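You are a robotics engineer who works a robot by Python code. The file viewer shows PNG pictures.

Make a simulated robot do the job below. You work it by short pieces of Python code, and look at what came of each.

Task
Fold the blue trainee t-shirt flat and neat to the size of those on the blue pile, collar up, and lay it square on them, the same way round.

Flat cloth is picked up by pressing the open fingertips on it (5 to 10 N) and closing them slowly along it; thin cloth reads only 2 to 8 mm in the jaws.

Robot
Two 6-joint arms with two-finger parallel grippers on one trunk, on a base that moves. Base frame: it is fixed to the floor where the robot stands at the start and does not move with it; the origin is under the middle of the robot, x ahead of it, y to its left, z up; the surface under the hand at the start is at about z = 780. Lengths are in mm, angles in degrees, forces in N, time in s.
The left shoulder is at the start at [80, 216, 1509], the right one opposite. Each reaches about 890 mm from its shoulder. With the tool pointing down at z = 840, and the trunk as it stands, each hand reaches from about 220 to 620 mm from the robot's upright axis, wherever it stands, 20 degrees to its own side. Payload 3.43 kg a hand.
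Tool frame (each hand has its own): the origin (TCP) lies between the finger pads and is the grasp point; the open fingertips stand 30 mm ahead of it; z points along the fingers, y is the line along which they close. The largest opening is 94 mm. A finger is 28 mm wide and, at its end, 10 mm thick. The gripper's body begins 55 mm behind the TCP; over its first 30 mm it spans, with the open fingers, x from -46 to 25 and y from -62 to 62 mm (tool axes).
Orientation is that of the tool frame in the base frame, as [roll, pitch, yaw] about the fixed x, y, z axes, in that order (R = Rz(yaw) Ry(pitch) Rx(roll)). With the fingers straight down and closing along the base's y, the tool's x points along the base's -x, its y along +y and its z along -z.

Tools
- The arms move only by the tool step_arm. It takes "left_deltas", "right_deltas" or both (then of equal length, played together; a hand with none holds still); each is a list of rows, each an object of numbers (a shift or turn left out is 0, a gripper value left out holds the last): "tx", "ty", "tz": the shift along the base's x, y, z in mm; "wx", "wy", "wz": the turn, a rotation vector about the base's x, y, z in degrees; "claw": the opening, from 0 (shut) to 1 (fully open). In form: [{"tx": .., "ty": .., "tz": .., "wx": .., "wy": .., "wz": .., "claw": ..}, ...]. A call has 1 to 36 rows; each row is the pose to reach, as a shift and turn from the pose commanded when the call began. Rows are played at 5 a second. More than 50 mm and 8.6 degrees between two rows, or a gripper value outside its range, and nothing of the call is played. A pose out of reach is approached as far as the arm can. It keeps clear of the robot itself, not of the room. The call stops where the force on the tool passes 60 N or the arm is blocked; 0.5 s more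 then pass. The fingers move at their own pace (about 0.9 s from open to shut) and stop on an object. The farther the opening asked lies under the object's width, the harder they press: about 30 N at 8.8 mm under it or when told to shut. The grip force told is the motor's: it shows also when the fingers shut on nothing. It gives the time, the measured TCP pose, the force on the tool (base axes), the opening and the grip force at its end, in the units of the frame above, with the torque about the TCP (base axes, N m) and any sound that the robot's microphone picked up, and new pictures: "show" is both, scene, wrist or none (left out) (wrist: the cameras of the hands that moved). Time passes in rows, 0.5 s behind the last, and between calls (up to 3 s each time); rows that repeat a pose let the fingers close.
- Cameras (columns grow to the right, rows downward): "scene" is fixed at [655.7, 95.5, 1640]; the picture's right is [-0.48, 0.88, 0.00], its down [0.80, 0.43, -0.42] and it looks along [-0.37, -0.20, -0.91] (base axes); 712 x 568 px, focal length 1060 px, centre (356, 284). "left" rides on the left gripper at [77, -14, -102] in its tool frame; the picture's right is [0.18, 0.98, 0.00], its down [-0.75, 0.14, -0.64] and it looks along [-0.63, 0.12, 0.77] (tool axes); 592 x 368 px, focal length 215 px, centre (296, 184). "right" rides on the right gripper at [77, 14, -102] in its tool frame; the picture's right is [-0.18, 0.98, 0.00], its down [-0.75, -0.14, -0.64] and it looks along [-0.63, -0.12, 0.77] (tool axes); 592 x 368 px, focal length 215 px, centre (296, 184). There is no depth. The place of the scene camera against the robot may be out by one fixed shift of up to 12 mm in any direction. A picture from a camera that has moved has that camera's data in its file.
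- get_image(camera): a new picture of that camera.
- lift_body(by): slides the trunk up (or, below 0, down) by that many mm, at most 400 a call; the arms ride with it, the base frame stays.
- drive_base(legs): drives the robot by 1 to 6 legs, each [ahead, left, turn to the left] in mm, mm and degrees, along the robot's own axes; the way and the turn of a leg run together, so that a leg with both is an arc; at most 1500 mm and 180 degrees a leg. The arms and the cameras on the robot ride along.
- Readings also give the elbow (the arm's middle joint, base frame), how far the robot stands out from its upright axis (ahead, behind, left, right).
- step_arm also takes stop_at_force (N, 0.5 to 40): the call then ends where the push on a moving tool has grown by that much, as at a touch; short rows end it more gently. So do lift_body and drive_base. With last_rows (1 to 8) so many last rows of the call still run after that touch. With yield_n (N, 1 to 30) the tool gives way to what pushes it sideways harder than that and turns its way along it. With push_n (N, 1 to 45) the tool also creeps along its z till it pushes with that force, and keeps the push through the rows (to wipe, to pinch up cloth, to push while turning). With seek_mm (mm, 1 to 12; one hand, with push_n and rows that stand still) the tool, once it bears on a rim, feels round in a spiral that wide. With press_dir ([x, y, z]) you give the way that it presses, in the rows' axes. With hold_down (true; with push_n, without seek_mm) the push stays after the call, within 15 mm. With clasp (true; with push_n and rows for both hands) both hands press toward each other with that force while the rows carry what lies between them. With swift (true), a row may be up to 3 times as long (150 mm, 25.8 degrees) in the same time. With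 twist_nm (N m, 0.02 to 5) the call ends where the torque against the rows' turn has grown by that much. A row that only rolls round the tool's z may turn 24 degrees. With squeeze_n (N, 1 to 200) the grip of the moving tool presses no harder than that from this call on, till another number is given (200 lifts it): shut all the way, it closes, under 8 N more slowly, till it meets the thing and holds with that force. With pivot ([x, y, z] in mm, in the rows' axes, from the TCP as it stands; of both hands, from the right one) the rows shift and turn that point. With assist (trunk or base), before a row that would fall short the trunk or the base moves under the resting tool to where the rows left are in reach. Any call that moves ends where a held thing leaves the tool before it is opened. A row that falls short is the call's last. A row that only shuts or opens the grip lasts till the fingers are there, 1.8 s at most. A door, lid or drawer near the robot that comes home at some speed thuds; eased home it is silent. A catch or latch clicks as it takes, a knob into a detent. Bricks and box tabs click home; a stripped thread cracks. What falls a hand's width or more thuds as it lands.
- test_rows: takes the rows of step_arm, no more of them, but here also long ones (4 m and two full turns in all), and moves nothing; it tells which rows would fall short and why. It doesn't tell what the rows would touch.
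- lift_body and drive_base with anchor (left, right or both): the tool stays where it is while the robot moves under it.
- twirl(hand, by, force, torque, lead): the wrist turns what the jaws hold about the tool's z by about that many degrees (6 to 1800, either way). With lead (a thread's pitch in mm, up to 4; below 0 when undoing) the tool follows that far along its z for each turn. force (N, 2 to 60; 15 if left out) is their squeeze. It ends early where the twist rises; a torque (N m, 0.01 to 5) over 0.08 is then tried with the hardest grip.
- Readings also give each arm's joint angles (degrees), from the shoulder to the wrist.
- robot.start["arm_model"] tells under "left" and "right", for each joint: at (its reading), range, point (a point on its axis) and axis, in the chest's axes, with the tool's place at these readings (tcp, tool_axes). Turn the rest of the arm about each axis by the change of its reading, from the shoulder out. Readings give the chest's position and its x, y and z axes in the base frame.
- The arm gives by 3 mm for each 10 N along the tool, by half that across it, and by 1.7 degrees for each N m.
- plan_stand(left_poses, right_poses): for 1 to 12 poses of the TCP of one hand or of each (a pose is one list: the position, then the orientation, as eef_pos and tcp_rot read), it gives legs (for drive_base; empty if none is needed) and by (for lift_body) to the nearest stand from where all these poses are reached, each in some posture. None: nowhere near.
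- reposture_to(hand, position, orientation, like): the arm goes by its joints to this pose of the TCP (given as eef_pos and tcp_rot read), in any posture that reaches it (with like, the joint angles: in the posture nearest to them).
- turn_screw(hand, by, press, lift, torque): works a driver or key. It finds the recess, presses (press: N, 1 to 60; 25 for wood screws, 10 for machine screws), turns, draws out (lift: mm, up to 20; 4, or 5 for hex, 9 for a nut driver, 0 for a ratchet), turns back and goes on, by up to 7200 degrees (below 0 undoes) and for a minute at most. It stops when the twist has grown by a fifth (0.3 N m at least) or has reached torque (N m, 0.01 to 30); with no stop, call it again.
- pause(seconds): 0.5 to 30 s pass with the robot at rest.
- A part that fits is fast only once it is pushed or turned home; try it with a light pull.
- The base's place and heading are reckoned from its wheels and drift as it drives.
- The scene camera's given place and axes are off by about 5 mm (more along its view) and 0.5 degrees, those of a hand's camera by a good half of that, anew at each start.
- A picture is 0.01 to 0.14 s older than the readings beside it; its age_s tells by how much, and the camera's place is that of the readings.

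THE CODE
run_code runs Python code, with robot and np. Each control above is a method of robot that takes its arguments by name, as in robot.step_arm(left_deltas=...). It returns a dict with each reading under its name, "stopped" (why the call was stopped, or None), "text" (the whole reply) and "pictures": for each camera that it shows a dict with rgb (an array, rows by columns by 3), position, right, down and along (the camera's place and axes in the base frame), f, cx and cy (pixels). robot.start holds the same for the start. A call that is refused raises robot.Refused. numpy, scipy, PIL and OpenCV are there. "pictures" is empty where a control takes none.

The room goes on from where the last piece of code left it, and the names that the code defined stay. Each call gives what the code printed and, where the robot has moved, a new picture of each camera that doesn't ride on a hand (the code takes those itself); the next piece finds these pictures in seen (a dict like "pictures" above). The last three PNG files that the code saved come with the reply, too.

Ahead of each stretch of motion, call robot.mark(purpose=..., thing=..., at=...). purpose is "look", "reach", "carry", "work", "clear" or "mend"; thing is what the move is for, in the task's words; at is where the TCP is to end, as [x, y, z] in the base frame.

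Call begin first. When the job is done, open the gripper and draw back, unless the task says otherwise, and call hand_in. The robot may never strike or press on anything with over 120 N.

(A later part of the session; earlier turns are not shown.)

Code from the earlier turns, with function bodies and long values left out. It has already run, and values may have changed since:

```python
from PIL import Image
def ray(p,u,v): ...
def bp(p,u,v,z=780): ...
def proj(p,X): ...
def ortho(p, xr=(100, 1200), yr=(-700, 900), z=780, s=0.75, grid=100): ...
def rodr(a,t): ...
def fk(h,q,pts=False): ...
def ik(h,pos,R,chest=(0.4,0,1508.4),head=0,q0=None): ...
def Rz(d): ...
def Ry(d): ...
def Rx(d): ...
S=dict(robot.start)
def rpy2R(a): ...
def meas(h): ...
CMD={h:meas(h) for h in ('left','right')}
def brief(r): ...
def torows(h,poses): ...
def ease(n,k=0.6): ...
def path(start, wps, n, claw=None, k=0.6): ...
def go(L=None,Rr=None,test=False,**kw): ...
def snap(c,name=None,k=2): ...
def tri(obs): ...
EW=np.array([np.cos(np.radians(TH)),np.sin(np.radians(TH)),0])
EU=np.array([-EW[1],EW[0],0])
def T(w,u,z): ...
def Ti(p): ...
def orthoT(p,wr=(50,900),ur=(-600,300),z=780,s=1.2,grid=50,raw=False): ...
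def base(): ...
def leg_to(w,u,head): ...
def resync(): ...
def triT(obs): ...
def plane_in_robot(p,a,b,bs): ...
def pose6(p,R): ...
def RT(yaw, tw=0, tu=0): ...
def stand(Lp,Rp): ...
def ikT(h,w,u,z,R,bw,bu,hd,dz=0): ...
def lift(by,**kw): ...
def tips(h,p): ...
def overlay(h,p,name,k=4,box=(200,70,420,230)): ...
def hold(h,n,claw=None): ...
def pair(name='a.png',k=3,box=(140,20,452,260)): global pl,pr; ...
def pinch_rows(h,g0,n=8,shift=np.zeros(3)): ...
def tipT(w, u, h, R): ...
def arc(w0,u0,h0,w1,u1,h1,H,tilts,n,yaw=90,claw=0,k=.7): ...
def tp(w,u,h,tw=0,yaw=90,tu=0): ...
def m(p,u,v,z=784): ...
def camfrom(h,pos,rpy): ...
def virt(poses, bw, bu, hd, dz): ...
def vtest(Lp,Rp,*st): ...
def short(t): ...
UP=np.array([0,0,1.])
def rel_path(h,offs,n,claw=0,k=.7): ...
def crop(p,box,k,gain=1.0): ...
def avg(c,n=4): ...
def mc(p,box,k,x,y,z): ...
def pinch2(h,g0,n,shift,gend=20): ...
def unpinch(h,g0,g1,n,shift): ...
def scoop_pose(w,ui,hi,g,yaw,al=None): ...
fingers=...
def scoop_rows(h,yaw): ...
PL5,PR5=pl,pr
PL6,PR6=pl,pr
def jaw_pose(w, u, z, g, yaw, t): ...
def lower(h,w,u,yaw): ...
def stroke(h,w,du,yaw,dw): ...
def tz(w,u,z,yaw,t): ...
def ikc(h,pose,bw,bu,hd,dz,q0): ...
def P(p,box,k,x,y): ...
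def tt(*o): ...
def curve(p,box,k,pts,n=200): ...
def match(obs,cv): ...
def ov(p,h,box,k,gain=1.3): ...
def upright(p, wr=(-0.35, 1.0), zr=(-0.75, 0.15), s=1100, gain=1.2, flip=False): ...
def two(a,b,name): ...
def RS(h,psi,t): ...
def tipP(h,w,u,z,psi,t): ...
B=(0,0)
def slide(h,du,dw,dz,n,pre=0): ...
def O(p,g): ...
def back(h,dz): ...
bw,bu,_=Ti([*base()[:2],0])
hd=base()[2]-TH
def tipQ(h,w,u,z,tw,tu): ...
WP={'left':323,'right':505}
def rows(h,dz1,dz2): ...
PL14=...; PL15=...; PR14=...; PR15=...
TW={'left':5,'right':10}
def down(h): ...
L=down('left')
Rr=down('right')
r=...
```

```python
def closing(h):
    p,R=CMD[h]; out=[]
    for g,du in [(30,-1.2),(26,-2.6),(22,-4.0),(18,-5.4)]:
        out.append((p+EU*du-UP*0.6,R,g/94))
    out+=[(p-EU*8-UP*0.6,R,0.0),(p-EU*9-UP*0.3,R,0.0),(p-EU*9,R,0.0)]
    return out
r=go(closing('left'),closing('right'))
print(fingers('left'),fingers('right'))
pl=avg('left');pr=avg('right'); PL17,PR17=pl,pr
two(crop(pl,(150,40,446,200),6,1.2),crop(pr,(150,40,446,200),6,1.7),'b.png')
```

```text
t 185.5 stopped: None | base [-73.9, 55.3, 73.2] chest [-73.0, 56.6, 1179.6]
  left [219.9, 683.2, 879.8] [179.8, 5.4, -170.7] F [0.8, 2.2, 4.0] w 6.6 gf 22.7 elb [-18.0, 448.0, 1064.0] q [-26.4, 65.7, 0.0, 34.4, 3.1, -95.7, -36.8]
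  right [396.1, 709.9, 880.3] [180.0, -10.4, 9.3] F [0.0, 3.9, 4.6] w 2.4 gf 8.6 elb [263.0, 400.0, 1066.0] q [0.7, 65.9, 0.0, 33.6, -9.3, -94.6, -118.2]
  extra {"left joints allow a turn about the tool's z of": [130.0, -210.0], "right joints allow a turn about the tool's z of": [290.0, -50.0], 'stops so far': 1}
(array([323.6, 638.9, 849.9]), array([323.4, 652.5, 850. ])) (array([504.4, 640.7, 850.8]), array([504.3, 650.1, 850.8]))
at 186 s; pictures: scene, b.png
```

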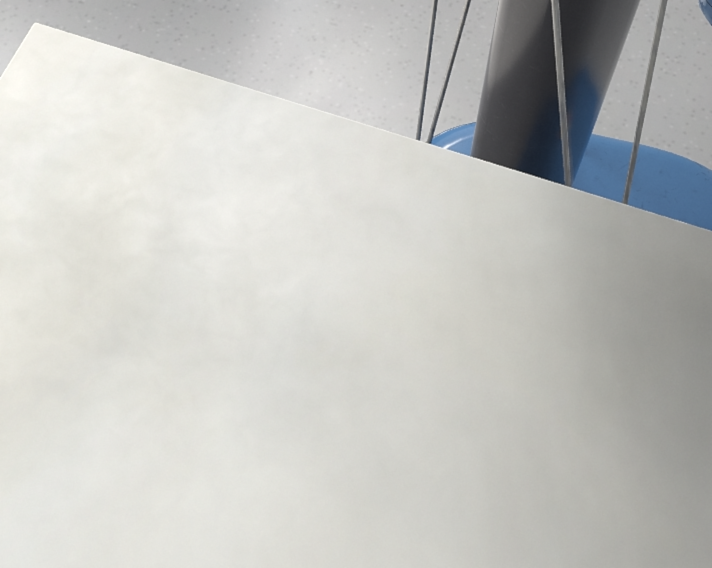

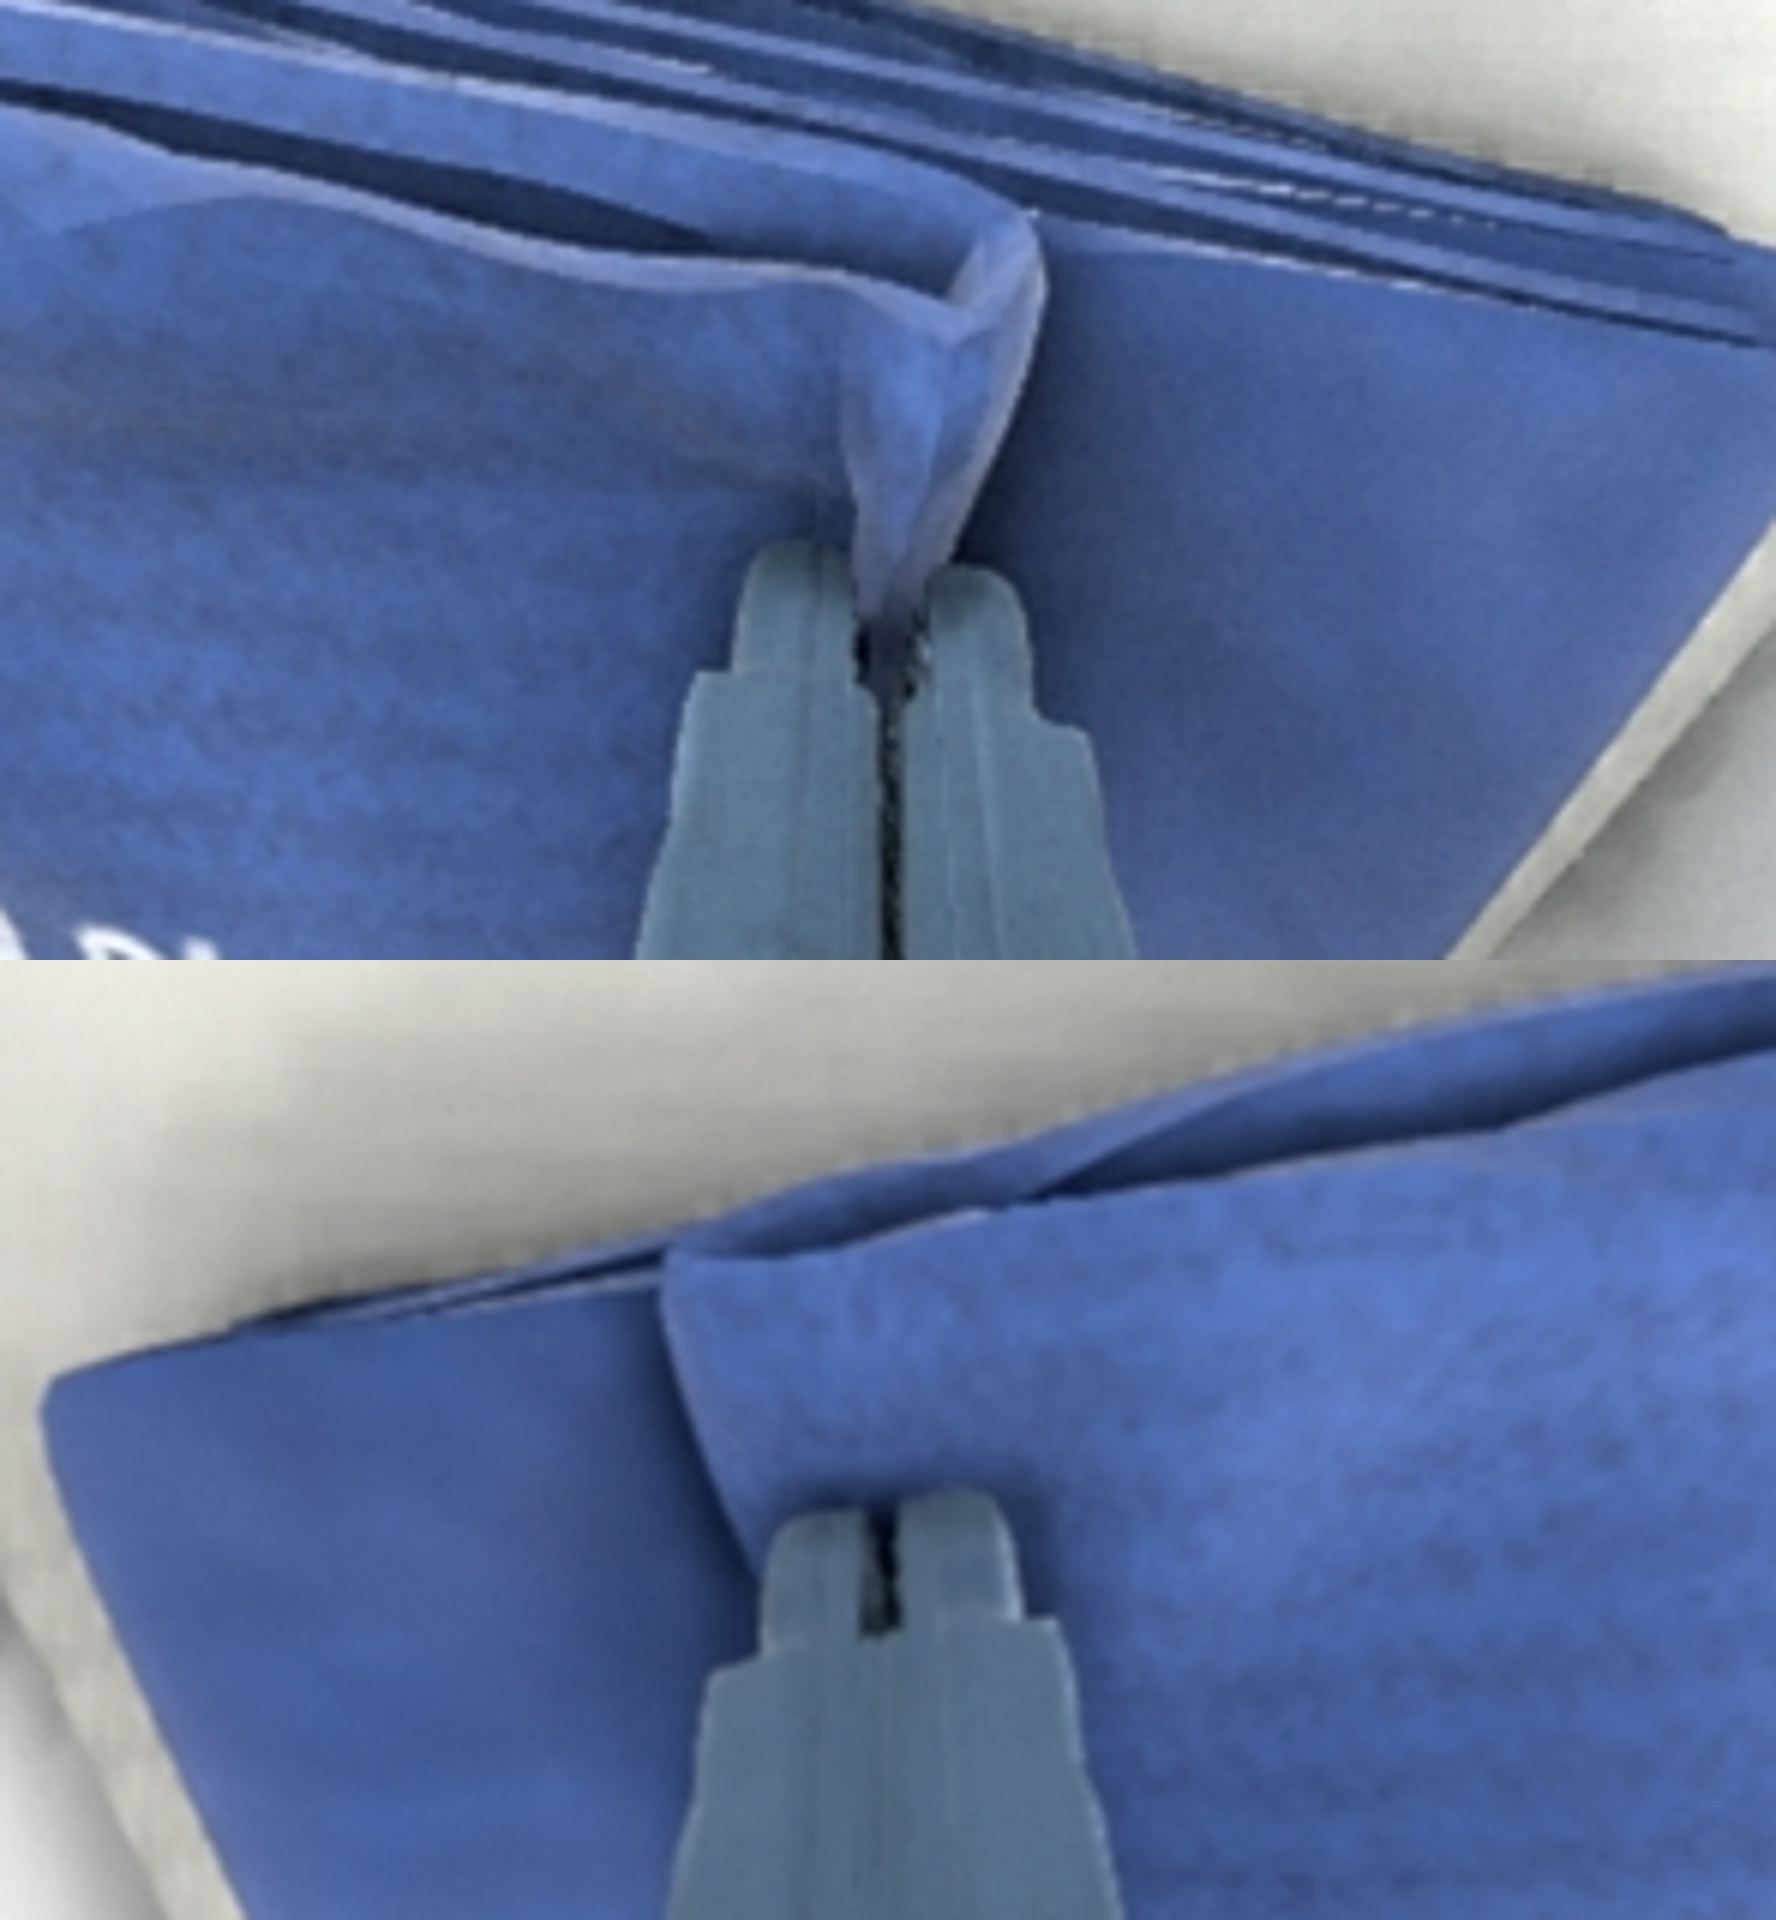

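```python
qL=S['left_joint angles'];qR=S['right_joint angles']
for st in [(bw,bu,hd,-330),(bw,bu,hd,-400),(bw,bu,hd+8,-380),(bw,bu,hd+14,-380),(bw+6,bu+4,hd+12,-380)]:
    print('stand',st)
    for w_,tw,tu,u_,z_ in [(505,3,-8,648,845),(490,3,-8,648,845),(490,4,-4,648,845),(470,3,-8,648,845),(490,3,-12,648,845),(490,3,35,735,858)]:
        print('   R',(w_,tw,tu,u_,z_),ikc('right',tipQ('right',w_,u_,z_,tw,tu),*st,qR))
    for tw,tu,u_,z_ in [(5,0,642,856),(5,10,642,856),(10,10,642,856),(5,40,735,858),(12,40,735,858),(12,48,765,865)]:
        print('   L',(tw,tu,u_,z_),ikc('left',tipQ('left',323,u_,z_,tw,tu),*st,qL))
```

```text
stand (np.float64(-64.7), np.float64(65.7), np.float64(64.5), -330)
   R (505, 3, -8, 648, 845) ([2, 76, 0, 12, -6, -89, -118], 27, [330.0, 365.0, 1127.0])
   R (490, 3, -8, 648, 845) ([1, 76, 0, 12, -6, -90, -117], 23, [324.0, 368.0, 1126.0])
   R (490, 4, -4, 648, 845) ([1, 76, 0, 12, -5, -88, -117], 11, [325.0, 367.0, 1126.0])
   R (470, 3, -8, 648, 845) ([-1, 76, 0, 12, -6, -91, -115], 17, [315.0, 372.0, 1126.0])
   R (490, 3, -12, 648, 845) ([0, 76, 0, 12, -8, -91, -116], 33, [321.0, 370.0, 1126.0])
   R (490, 3, 35, 735, 858) ([4, 56, 0, 48, 15, -72, -122], 0, [323.0, 325.0, 1008.0])
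   L (5, 0, 642, 856) ([-27, 68, 0, 31, 3, -95, -37], 0, [51.0, 446.0, 1077.0])
   L (5, 10, 642, 856) ([-29, 60, 0, 48, -5, -98, -35], 0, [46.0, 421.0, 1027.0])
   L (10, 10, 642, 856) ([-28, 55, 0, 56, -2, -97, -35], 0, [33.0, 419.0, 1004.0])
   L (5, 40, 735, 858) ([-31, 56, 0, 46, -31, -76, -31], 0, [42.0, 408.0, 1006.0])
   L (12, 40, 735, 858) ([-30, 51, 0, 55, -27, -75, -30], 0, [26.0, 404.0, 981.0])
   L (12, 48, 765, 865) ([-30, 53, 0, 50, -35, -67, -26], 0, [29.0, 408.0, 988.0])
stand (np.float64(-64.7), np.float64(65.7), np.float64(64.5), -400)
   R (505, 3, -8, 648, 845) ([2, 82, 0, 12, -6, -95, -118], 23, [331.0, 368.0, 1093.0])
   R (490, 3, -8, 648, 845) ([1, 82, 0, 12, -6, -96, -117], 18, [325.0, 371.0, 1093.0])
   R (490, 4, -4, 648, 845) ([1, 82, 0, 12, -5, -95, -117], 6, [327.0, 370.0, 1093.0])
   R (470, 3, -8, 648, 845) ([-1, 82, 0, 12, -6, -98, -116], 12, [317.0, 375.0, 1093.0])
   R (490, 3, -12, 648, 845) ([0, 82, 0, 12, -8, -98, -117], 28, [322.0, 373.0, 1092.0])
   R (490, 3, 35, 735, 858) ([4, 60, 0, 53, 14, -81, -119], 0, [328.0, 334.0, 960.0])
   L (5, 0, 642, 856) ([-27, 71, 0, 36, 3, -104, -37], 0, [55.0, 449.0, 1029.0])
   L (5, 10, 642, 856) ([-29, 64, 0, 51, -6, -105, -36], 0, [55.0, 427.0, 984.0])
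   L (10, 10, 642, 856) ([-28, 60, 0, 59, -2, -105, -36], 0, [44.0, 427.0, 962.0])
   L (5, 40, 735, 858) ([-31, 59, 0, 52, -30, -84, -36], 0, [50.0, 413.0, 955.0])
   L (12, 40, 735, 858) ([-30, 55, 0, 60, -26, -83, -34], 0, [37.0, 412.0, 932.0])
   L (12, 48, 765, 865) ([-30, 56, 0, 56, -33, -75, -31], 0, [37.0, 414.0, 935.0])
stand (np.float64(-64.7), np.float64(65.7), np.float64(72.5), -380)
   R (505, 3, -8, 648, 845) ([11, 80, 0, 12, -6, -97, -119], 4, [338.0, 396.0, 1102.0])
   R (490, 3, -8, 648, 845) ([10, 76, 0, 21, -6, -103, -119], 0, [331.0, 397.0, 1076.0])
   R (490, 4, -4, 648, 845) ([10, 67, 0, 39, -6, -108, -120], 0, [327.0, 386.0, 1024.0])
   R (470, 3, -8, 648, 845) ([8, 70, 0, 33, -7, -109, -118], 0, [319.0, 395.0, 1041.0])
   R (490, 3, -12, 648, 845) ([9, 80, 0, 12, -8, -100, -118], 9, [329.0, 401.0, 1101.0])
   R (490, 3, 35, 735, 858) ([14, 53, 0, 64, 15, -85, -119], 0, [325.0, 343.0, 939.0])
   L (5, 0, 642, 856) ([-34, 81, 0, 12, 3, -87, -38], 13, [38.0, 432.0, 1108.0])
   L (5, 10, 642, 856) ([-37, 73, 0, 28, -5, -91, -35], 0, [44.0, 415.0, 1060.0])
   L (10, 10, 642, 856) ([-36, 67, 0, 42, -2, -94, -36], 0, [32.0, 414.0, 1019.0])
   L (5, 40, 735, 858) ([-38, 68, 0, 30, -31, -72, -29], 0, [43.0, 404.0, 1030.0])
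   L (12, 40, 735, 858) ([-37, 61, 0, 44, -27, -73, -30], 0, [28.0, 401.0, 988.0])
   L (12, 48, 765, 865) ([-37, 63, 0, 37, -35, -65, -25], 0, [31.0, 405.0, 1000.0])
stand (np.float64(-64.7), np.float64(65.7), np.float64(78.5), -380)
   R (505, 3, -8, 648, 845) ([18, 69, 0, 36, -7, -110, -122], 0, [336.0, 406.0, 1032.0])
   R (490, 3, -8, 648, 845) ([17, 66, 0, 42, -7, -113, -121], 0, [328.0, 405.0, 1016.0])
   R (490, 4, -4, 648, 845) ([17, 62, 0, 51, -6, -114, -122], 0, [325.0, 396.0, 990.0])
   R (470, 3, -8, 648, 845) ([15, 65, 0, 45, -7, -115, -120], 4, [318.0, 407.0, 1006.0])
   R (490, 3, -12, 648, 845) ([16, 72, 0, 29, -9, -110, -120], 0, [329.0, 415.0, 1050.0])
   R (490, 3, 35, 735, 858) ([21, 49, 0, 71, 16, -89, -120], 0, [323.0, 353.0, 921.0])
   L (5, 0, 642, 856) ([-40, 81, 0, 12, 3, -84, -38], 29, [23.0, 415.0, 1107.0])
   L (5, 10, 642, 856) ([-42, 81, 0, 12, -5, -81, -35], 12, [33.0, 402.0, 1106.0])
   L (10, 10, 642, 856) ([-41, 80, 0, 12, -2, -79, -36], 0, [29.0, 407.0, 1105.0])
   L (5, 40, 735, 858) ([-43, 76, 0, 12, -33, -62, -25], 11, [35.0, 395.0, 1079.0])
   L (12, 40, 735, 858) ([-42, 72, 0, 22, -29, -63, -25], 0, [27.0, 396.0, 1050.0])
   L (12, 48, 765, 865) ([-42, 75, 0, 12, -39, -53, -17], 6, [29.0, 400.0, 1070.0])
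stand (np.float64(-58.7), np.float64(69.7), np.float64(76.5), -380)
   R (505, 3, -8, 648, 845) ([15, 69, 0, 36, -7, -110, -121], 0, [340.0, 404.0, 1031.0])
   R (490, 3, -8, 648, 845) ([14, 66, 0, 41, -7, -113, -121], 0, [331.0, 403.0, 1016.0])
   R (490, 4, -4, 648, 845) ([15, 62, 0, 51, -6, -114, -121], 0, [329.0, 394.0, 990.0])
   R (470, 3, -8, 648, 845) ([13, 65, 0, 44, -7, -115, -119], 4, [322.0, 405.0, 1007.0])
   R (490, 3, -12, 648, 845) ([14, 72, 0, 29, -9, -110, -120], 0, [332.0, 413.0, 1051.0])
   R (490, 3, 35, 735, 858) ([18, 49, 0, 71, 15, -89, -119], 0, [327.0, 352.0, 921.0])
   L (5, 0, 642, 856) ([-38, 81, 0, 12, 3, -86, -38], 18, [34.0, 425.0, 1108.0])
   L (5, 10, 642, 856) ([-40, 81, 0, 12, -5, -83, -35], 1, [44.0, 412.0, 1106.0])
   L (10, 10, 642, 856) ([-39, 69, 0, 36, -2, -91, -36], 0, [31.0, 410.0, 1036.0])
   L (5, 40, 735, 858) ([-42, 76, 0, 12, -33, -64, -24], 0, [47.0, 403.0, 1080.0])
   L (12, 40, 735, 858) ([-41, 64, 0, 38, -27, -70, -29], 0, [28.0, 398.0, 1003.0])
   L (12, 48, 765, 865) ([-40, 67, 0, 29, -36, -62, -23], 0, [32.0, 402.0, 1022.0])
at 186 s; pictures: none, as the robot has not moved
```

```python
def up1(h):
    p,R=CMD[h]
    return [(p+UP*dz+EU*du,rodr(EW,np.radians(t))@R,0.0) for du,dz,t in [(0,3,0.5),(1,8,1.5),(3,12,3),(5,14,4)]]
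r=go(up1('left'),up1('right'))
print(fingers('left'),fingers('right'))
pl=avg('left');pr=avg('right'); PL18,PR18=pl,pr
two(crop(pl,(100,40,446,230),5,1.2),crop(pr,(150,40,496,230),5,1.7),'b.png')
```

```text
t 187.0 stopped: None | base [-73.9, 55.2, 73.2] chest [-72.2, 57.3, 1179.5]
  left [219.7, 686.7, 890.6] [176.3, 5.1, -171.3] F [-0.6, 0.2, -1.7] w 6.4 gf 21.7 elb [-16.9, 443.0, 1055.0] q [-27.0, 64.2, 0.0, 39.5, 0.2, -97.5, -37.1]
  right [396.5, 713.8, 890.8] [-176.3, -10.2, 8.6] F [0.2, 0.9, -0.3] w 2.2 gf 7.8 elb [263.0, 394.0, 1050.0] q [1.2, 63.3, 0.0, 40.9, -7.4, -96.2, -118.5]
  extra {"left joints allow a turn about the tool's z of": [130.0, -210.0], "right joints allow a turn about the tool's z of": [290.0, -50.0], 'stops so far': 1}
(array([323.7, 644.3, 860.6]), array([323.6, 657.7, 861.4])) (array([505.2, 646.4, 861.3]), array([505.1, 655.6, 861.9]))
at 187 s; pictures: scene, b.png
```

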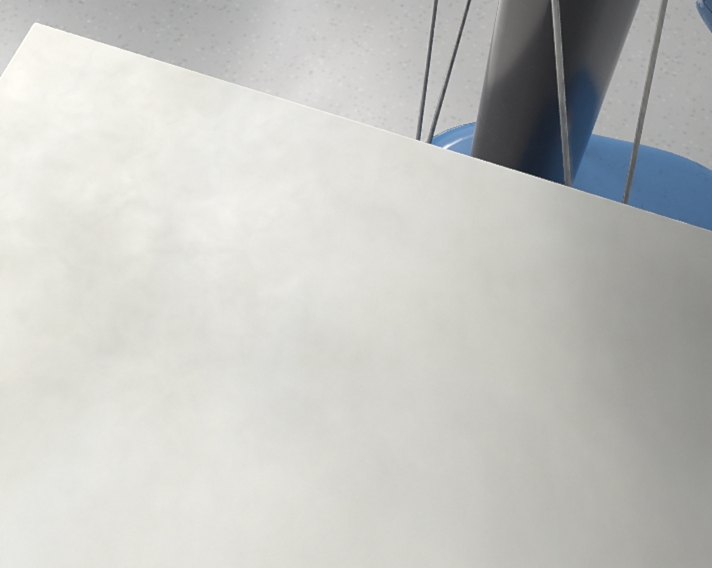

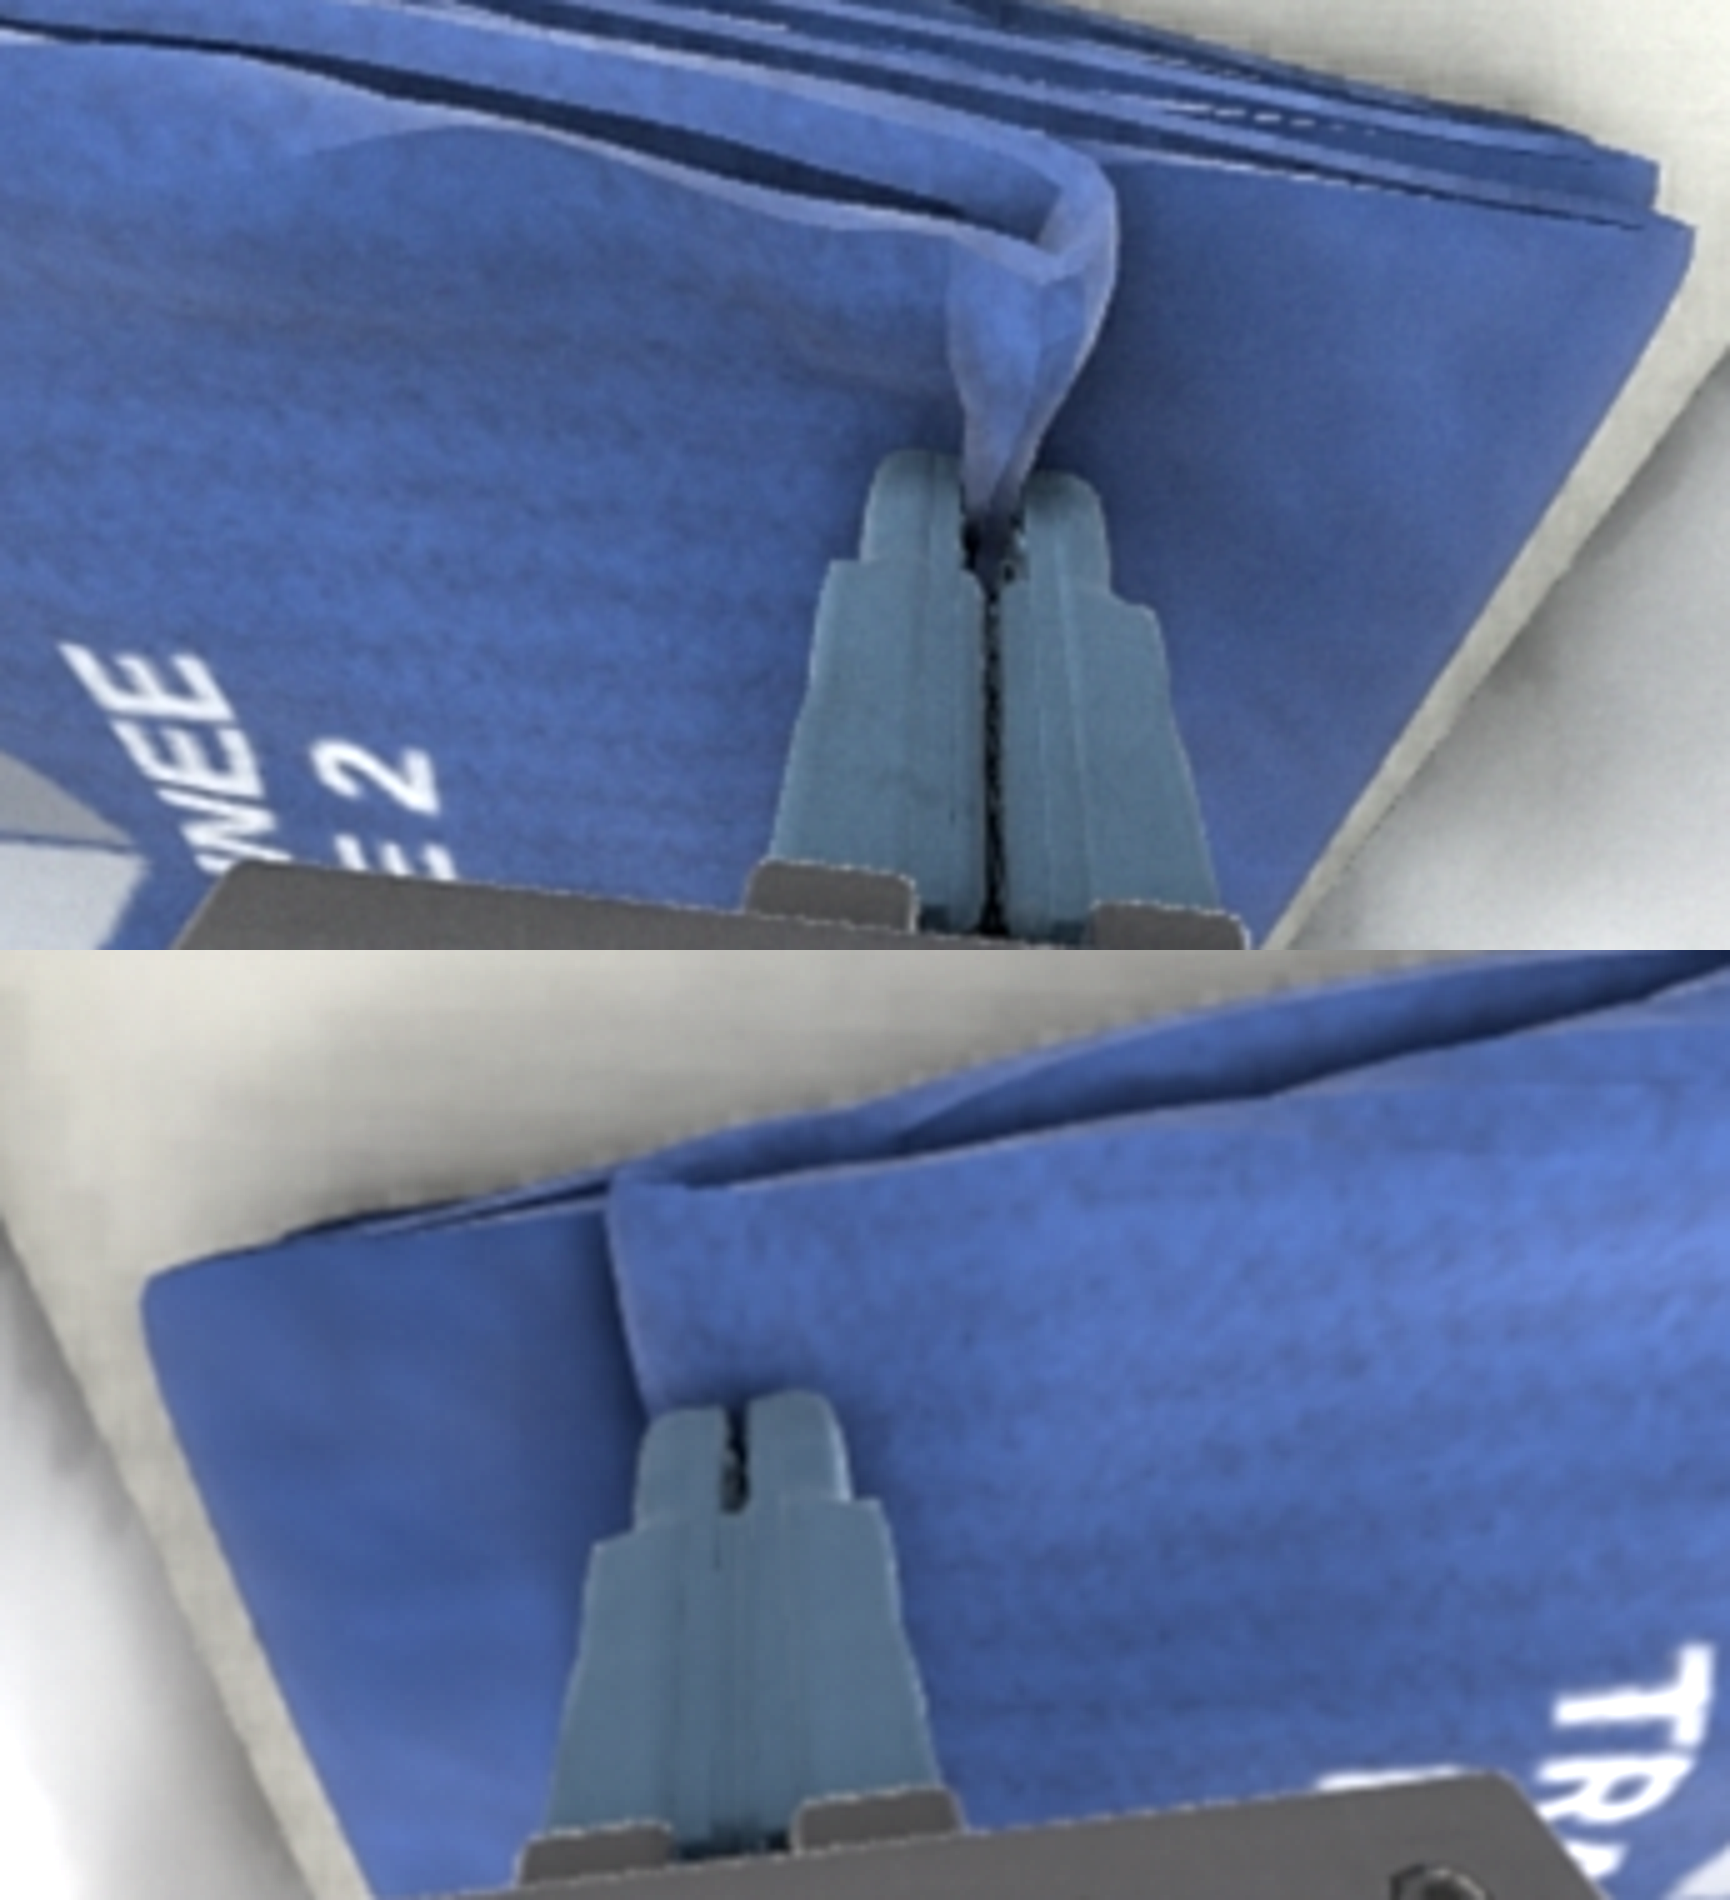

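```python
def tipnow(h):
    p,R=CMD[h]; return Ti(p+30*R[:,2])
print(tipnow('left'),tipnow('right'))
def pull(h,du,t,z,n):
    w,u,_=tipnow(h); return path(CMD[h],[tipQ(h,w,u+du,z,TW[h],t)],n,claw=0.0)
L=pull('left',35,16,tipnow('left')[2],6); Rr=pull('right',35,16,tipnow('right')[2],6)
r=go(L,Rr,test=True)
if 'every row' in r['text']:
    r=go(L,Rr)
    print(fingers('left'),fingers('right'))
    pl=avg('left');pr=avg('right'); PL19,PR19=pl,pr
    two(crop(pl,(0,0,592,260),3,1.1),crop(pr,(0,0,592,260),3,1.6),'b.png')
    two(O(PL19,1.2),O(PR19,1.7),'a.png')
```

```text
[323.2 647.6 863. ] [504.7 647.2 864.2]
every row is in reach
t 188.8 stopped: None | base [-73.9, 55.3, 73.2] chest [-72.2, 57.3, 1179.5]
  left [215.2, 715.7, 889.5] [164.2, 5.2, -171.0] F [1.2, -0.5, -0.6] w 6.4 gf 22.0 elb [-18.0, 434.0, 1039.0] q [-28.0, 61.4, 0.0, 43.7, -9.8, -91.6, -36.6]
  right [392.6, 742.4, 889.2] [-164.3, -9.9, 9.3] F [0.8, -0.2, 1.1] w 2.2 gf 7.4 elb [265.0, 384.0, 1029.0] q [2.0, 59.8, 0.0, 46.7, -1.0, -88.0, -119.8]
  extra {"left joints allow a turn about the tool's z of": [130.0, -200.0], "right joints allow a turn about the tool's z of": [290.0, -50.0], 'stops so far': 1}
(array([323.6, 680. , 859.9]), array([323.3, 692.9, 863.5])) (array([505.3, 681.6, 860.5]), array([504.8, 690.4, 862.9]))
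at 189 s; pictures: scene, b.png, a.png
```

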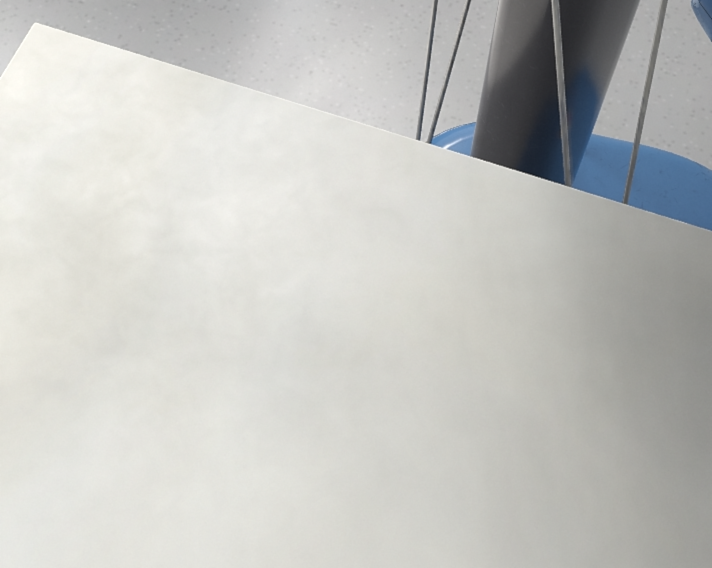

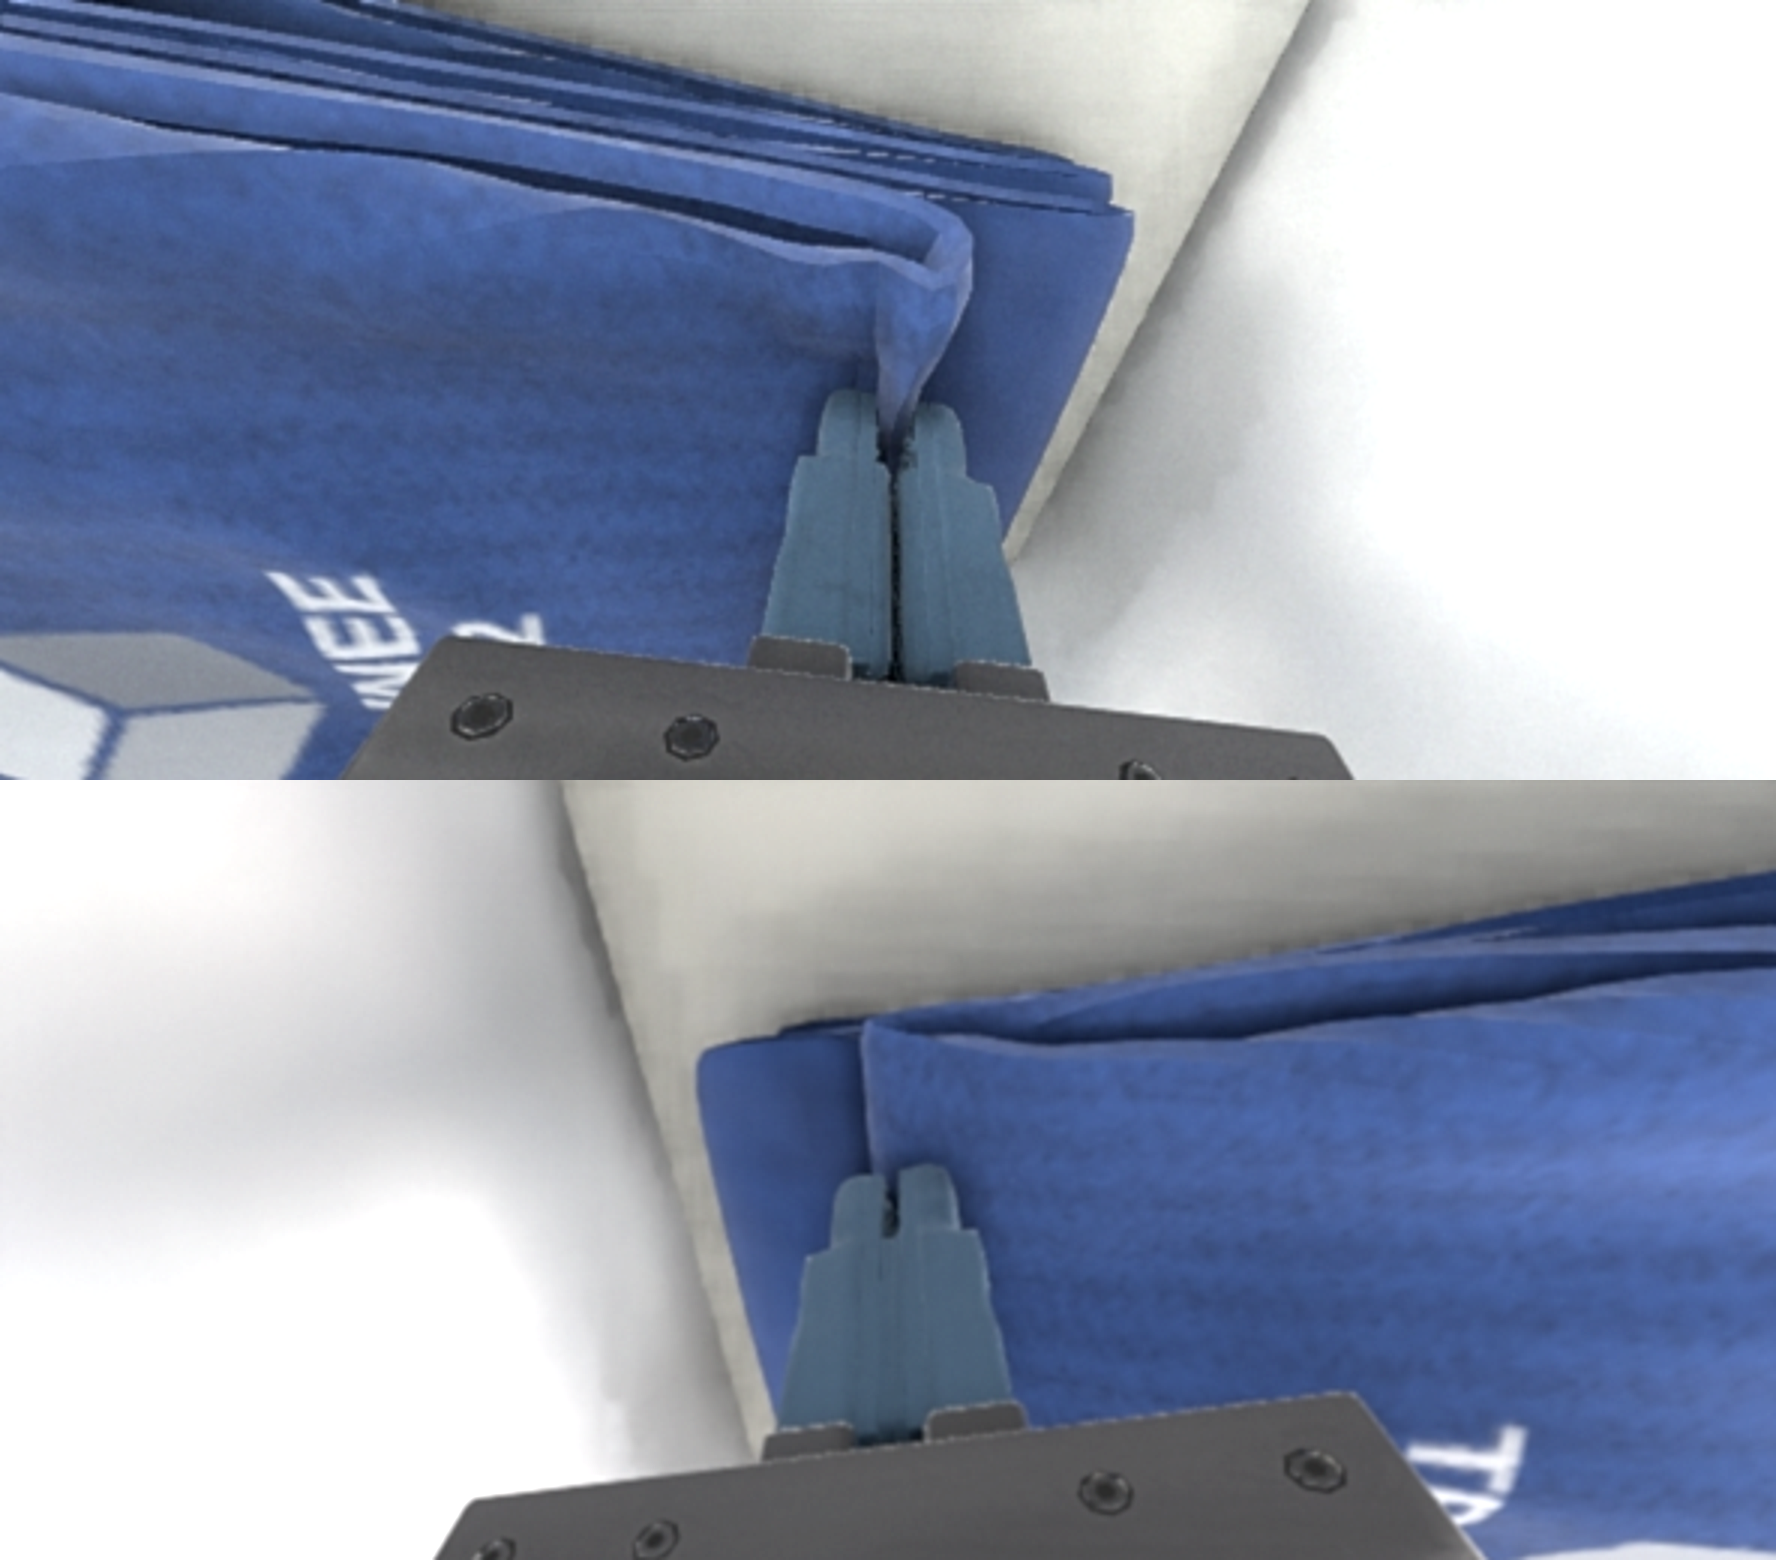

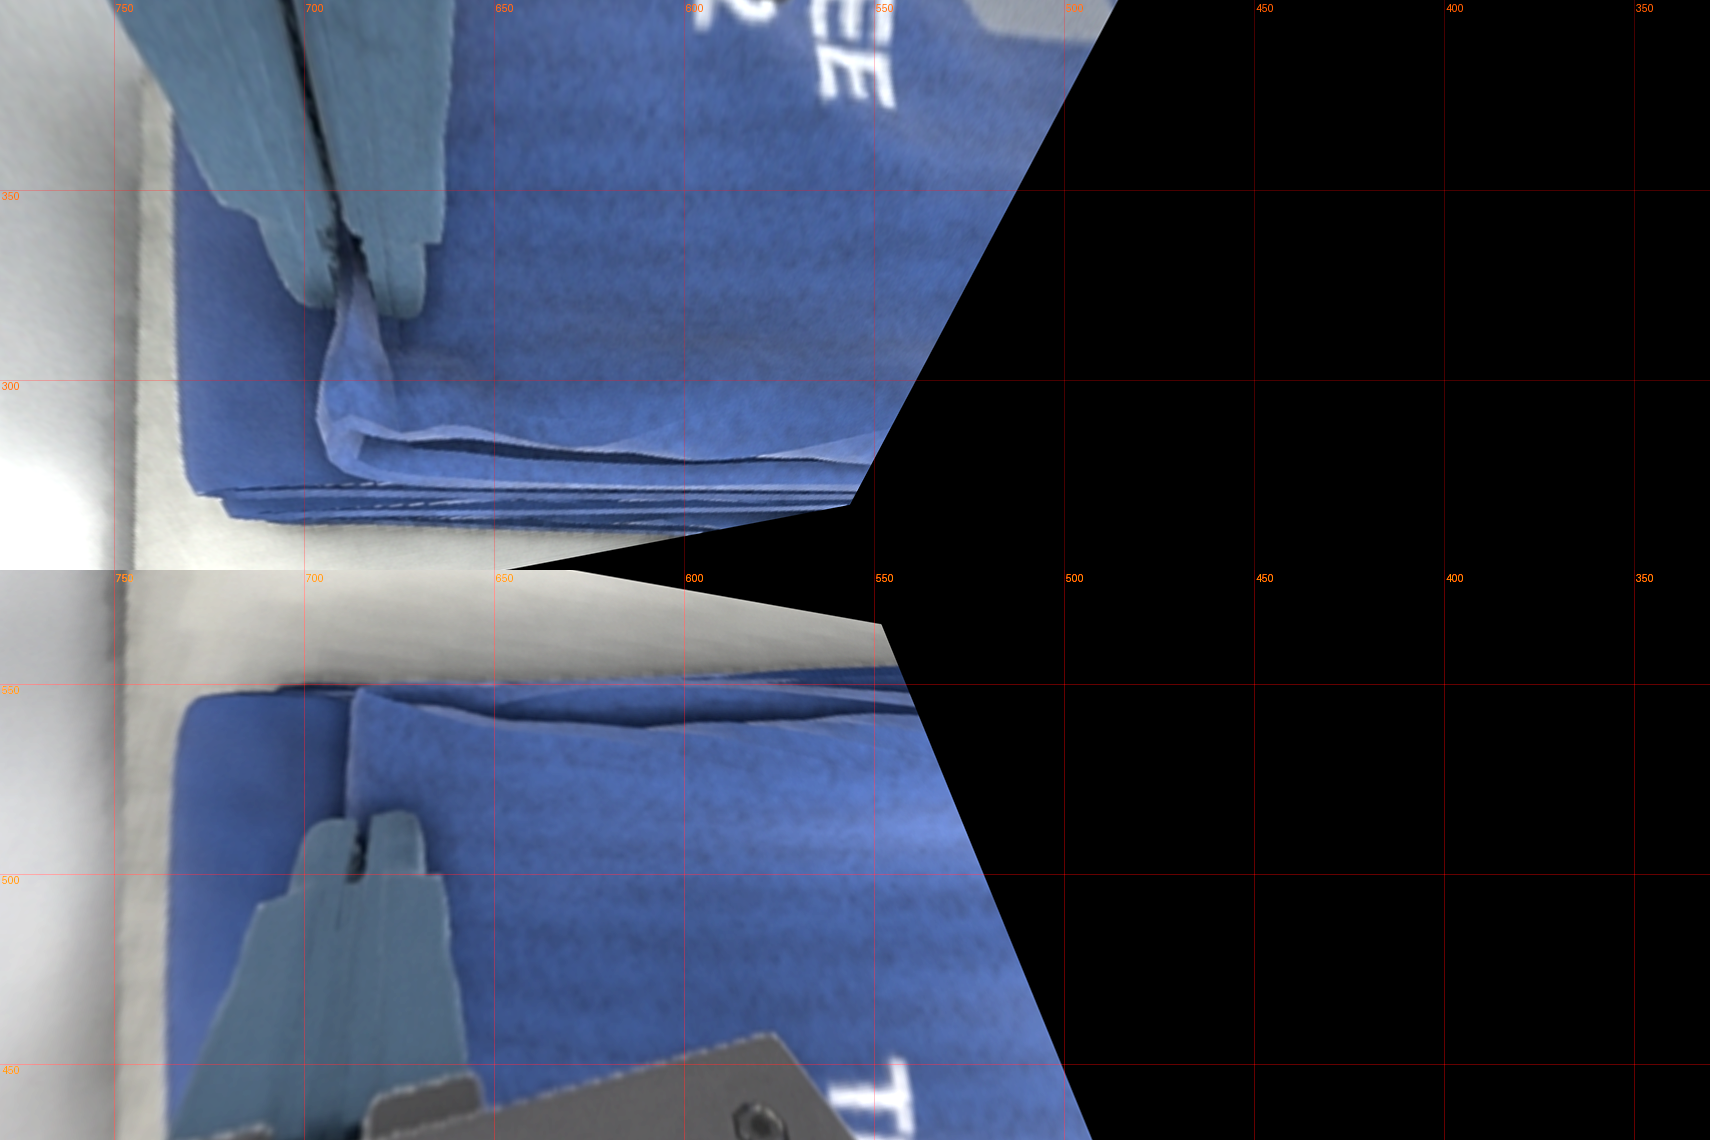

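```python
im=Image.new('RGB',(1800,1400))
for i,(p,g) in enumerate([(PL5,1.2),(PR5,1.7),(PL6,1.2),(PR6,1.7)]):
    im.paste(orthoT(p,(240,600),(340,800),z=835,s=1.9).point(lambda v:min(255,int(v*g))),((i%2)*900,(i//2)*700))
im.save('a.png')
print('logo corner now (z857)',mc(PL19,B,3,327,703,855))
print('pile end now',mc(PL19,B,3,1134,215,829),mc(PR19,B,3,697,285,829))
```

```text
logo corner now (z857) [417.  543.6 855. ]
pile end now [275.5 743.7 829. ] [540.8 743.1 829. ]
at 189 s; pictures: a.png
```

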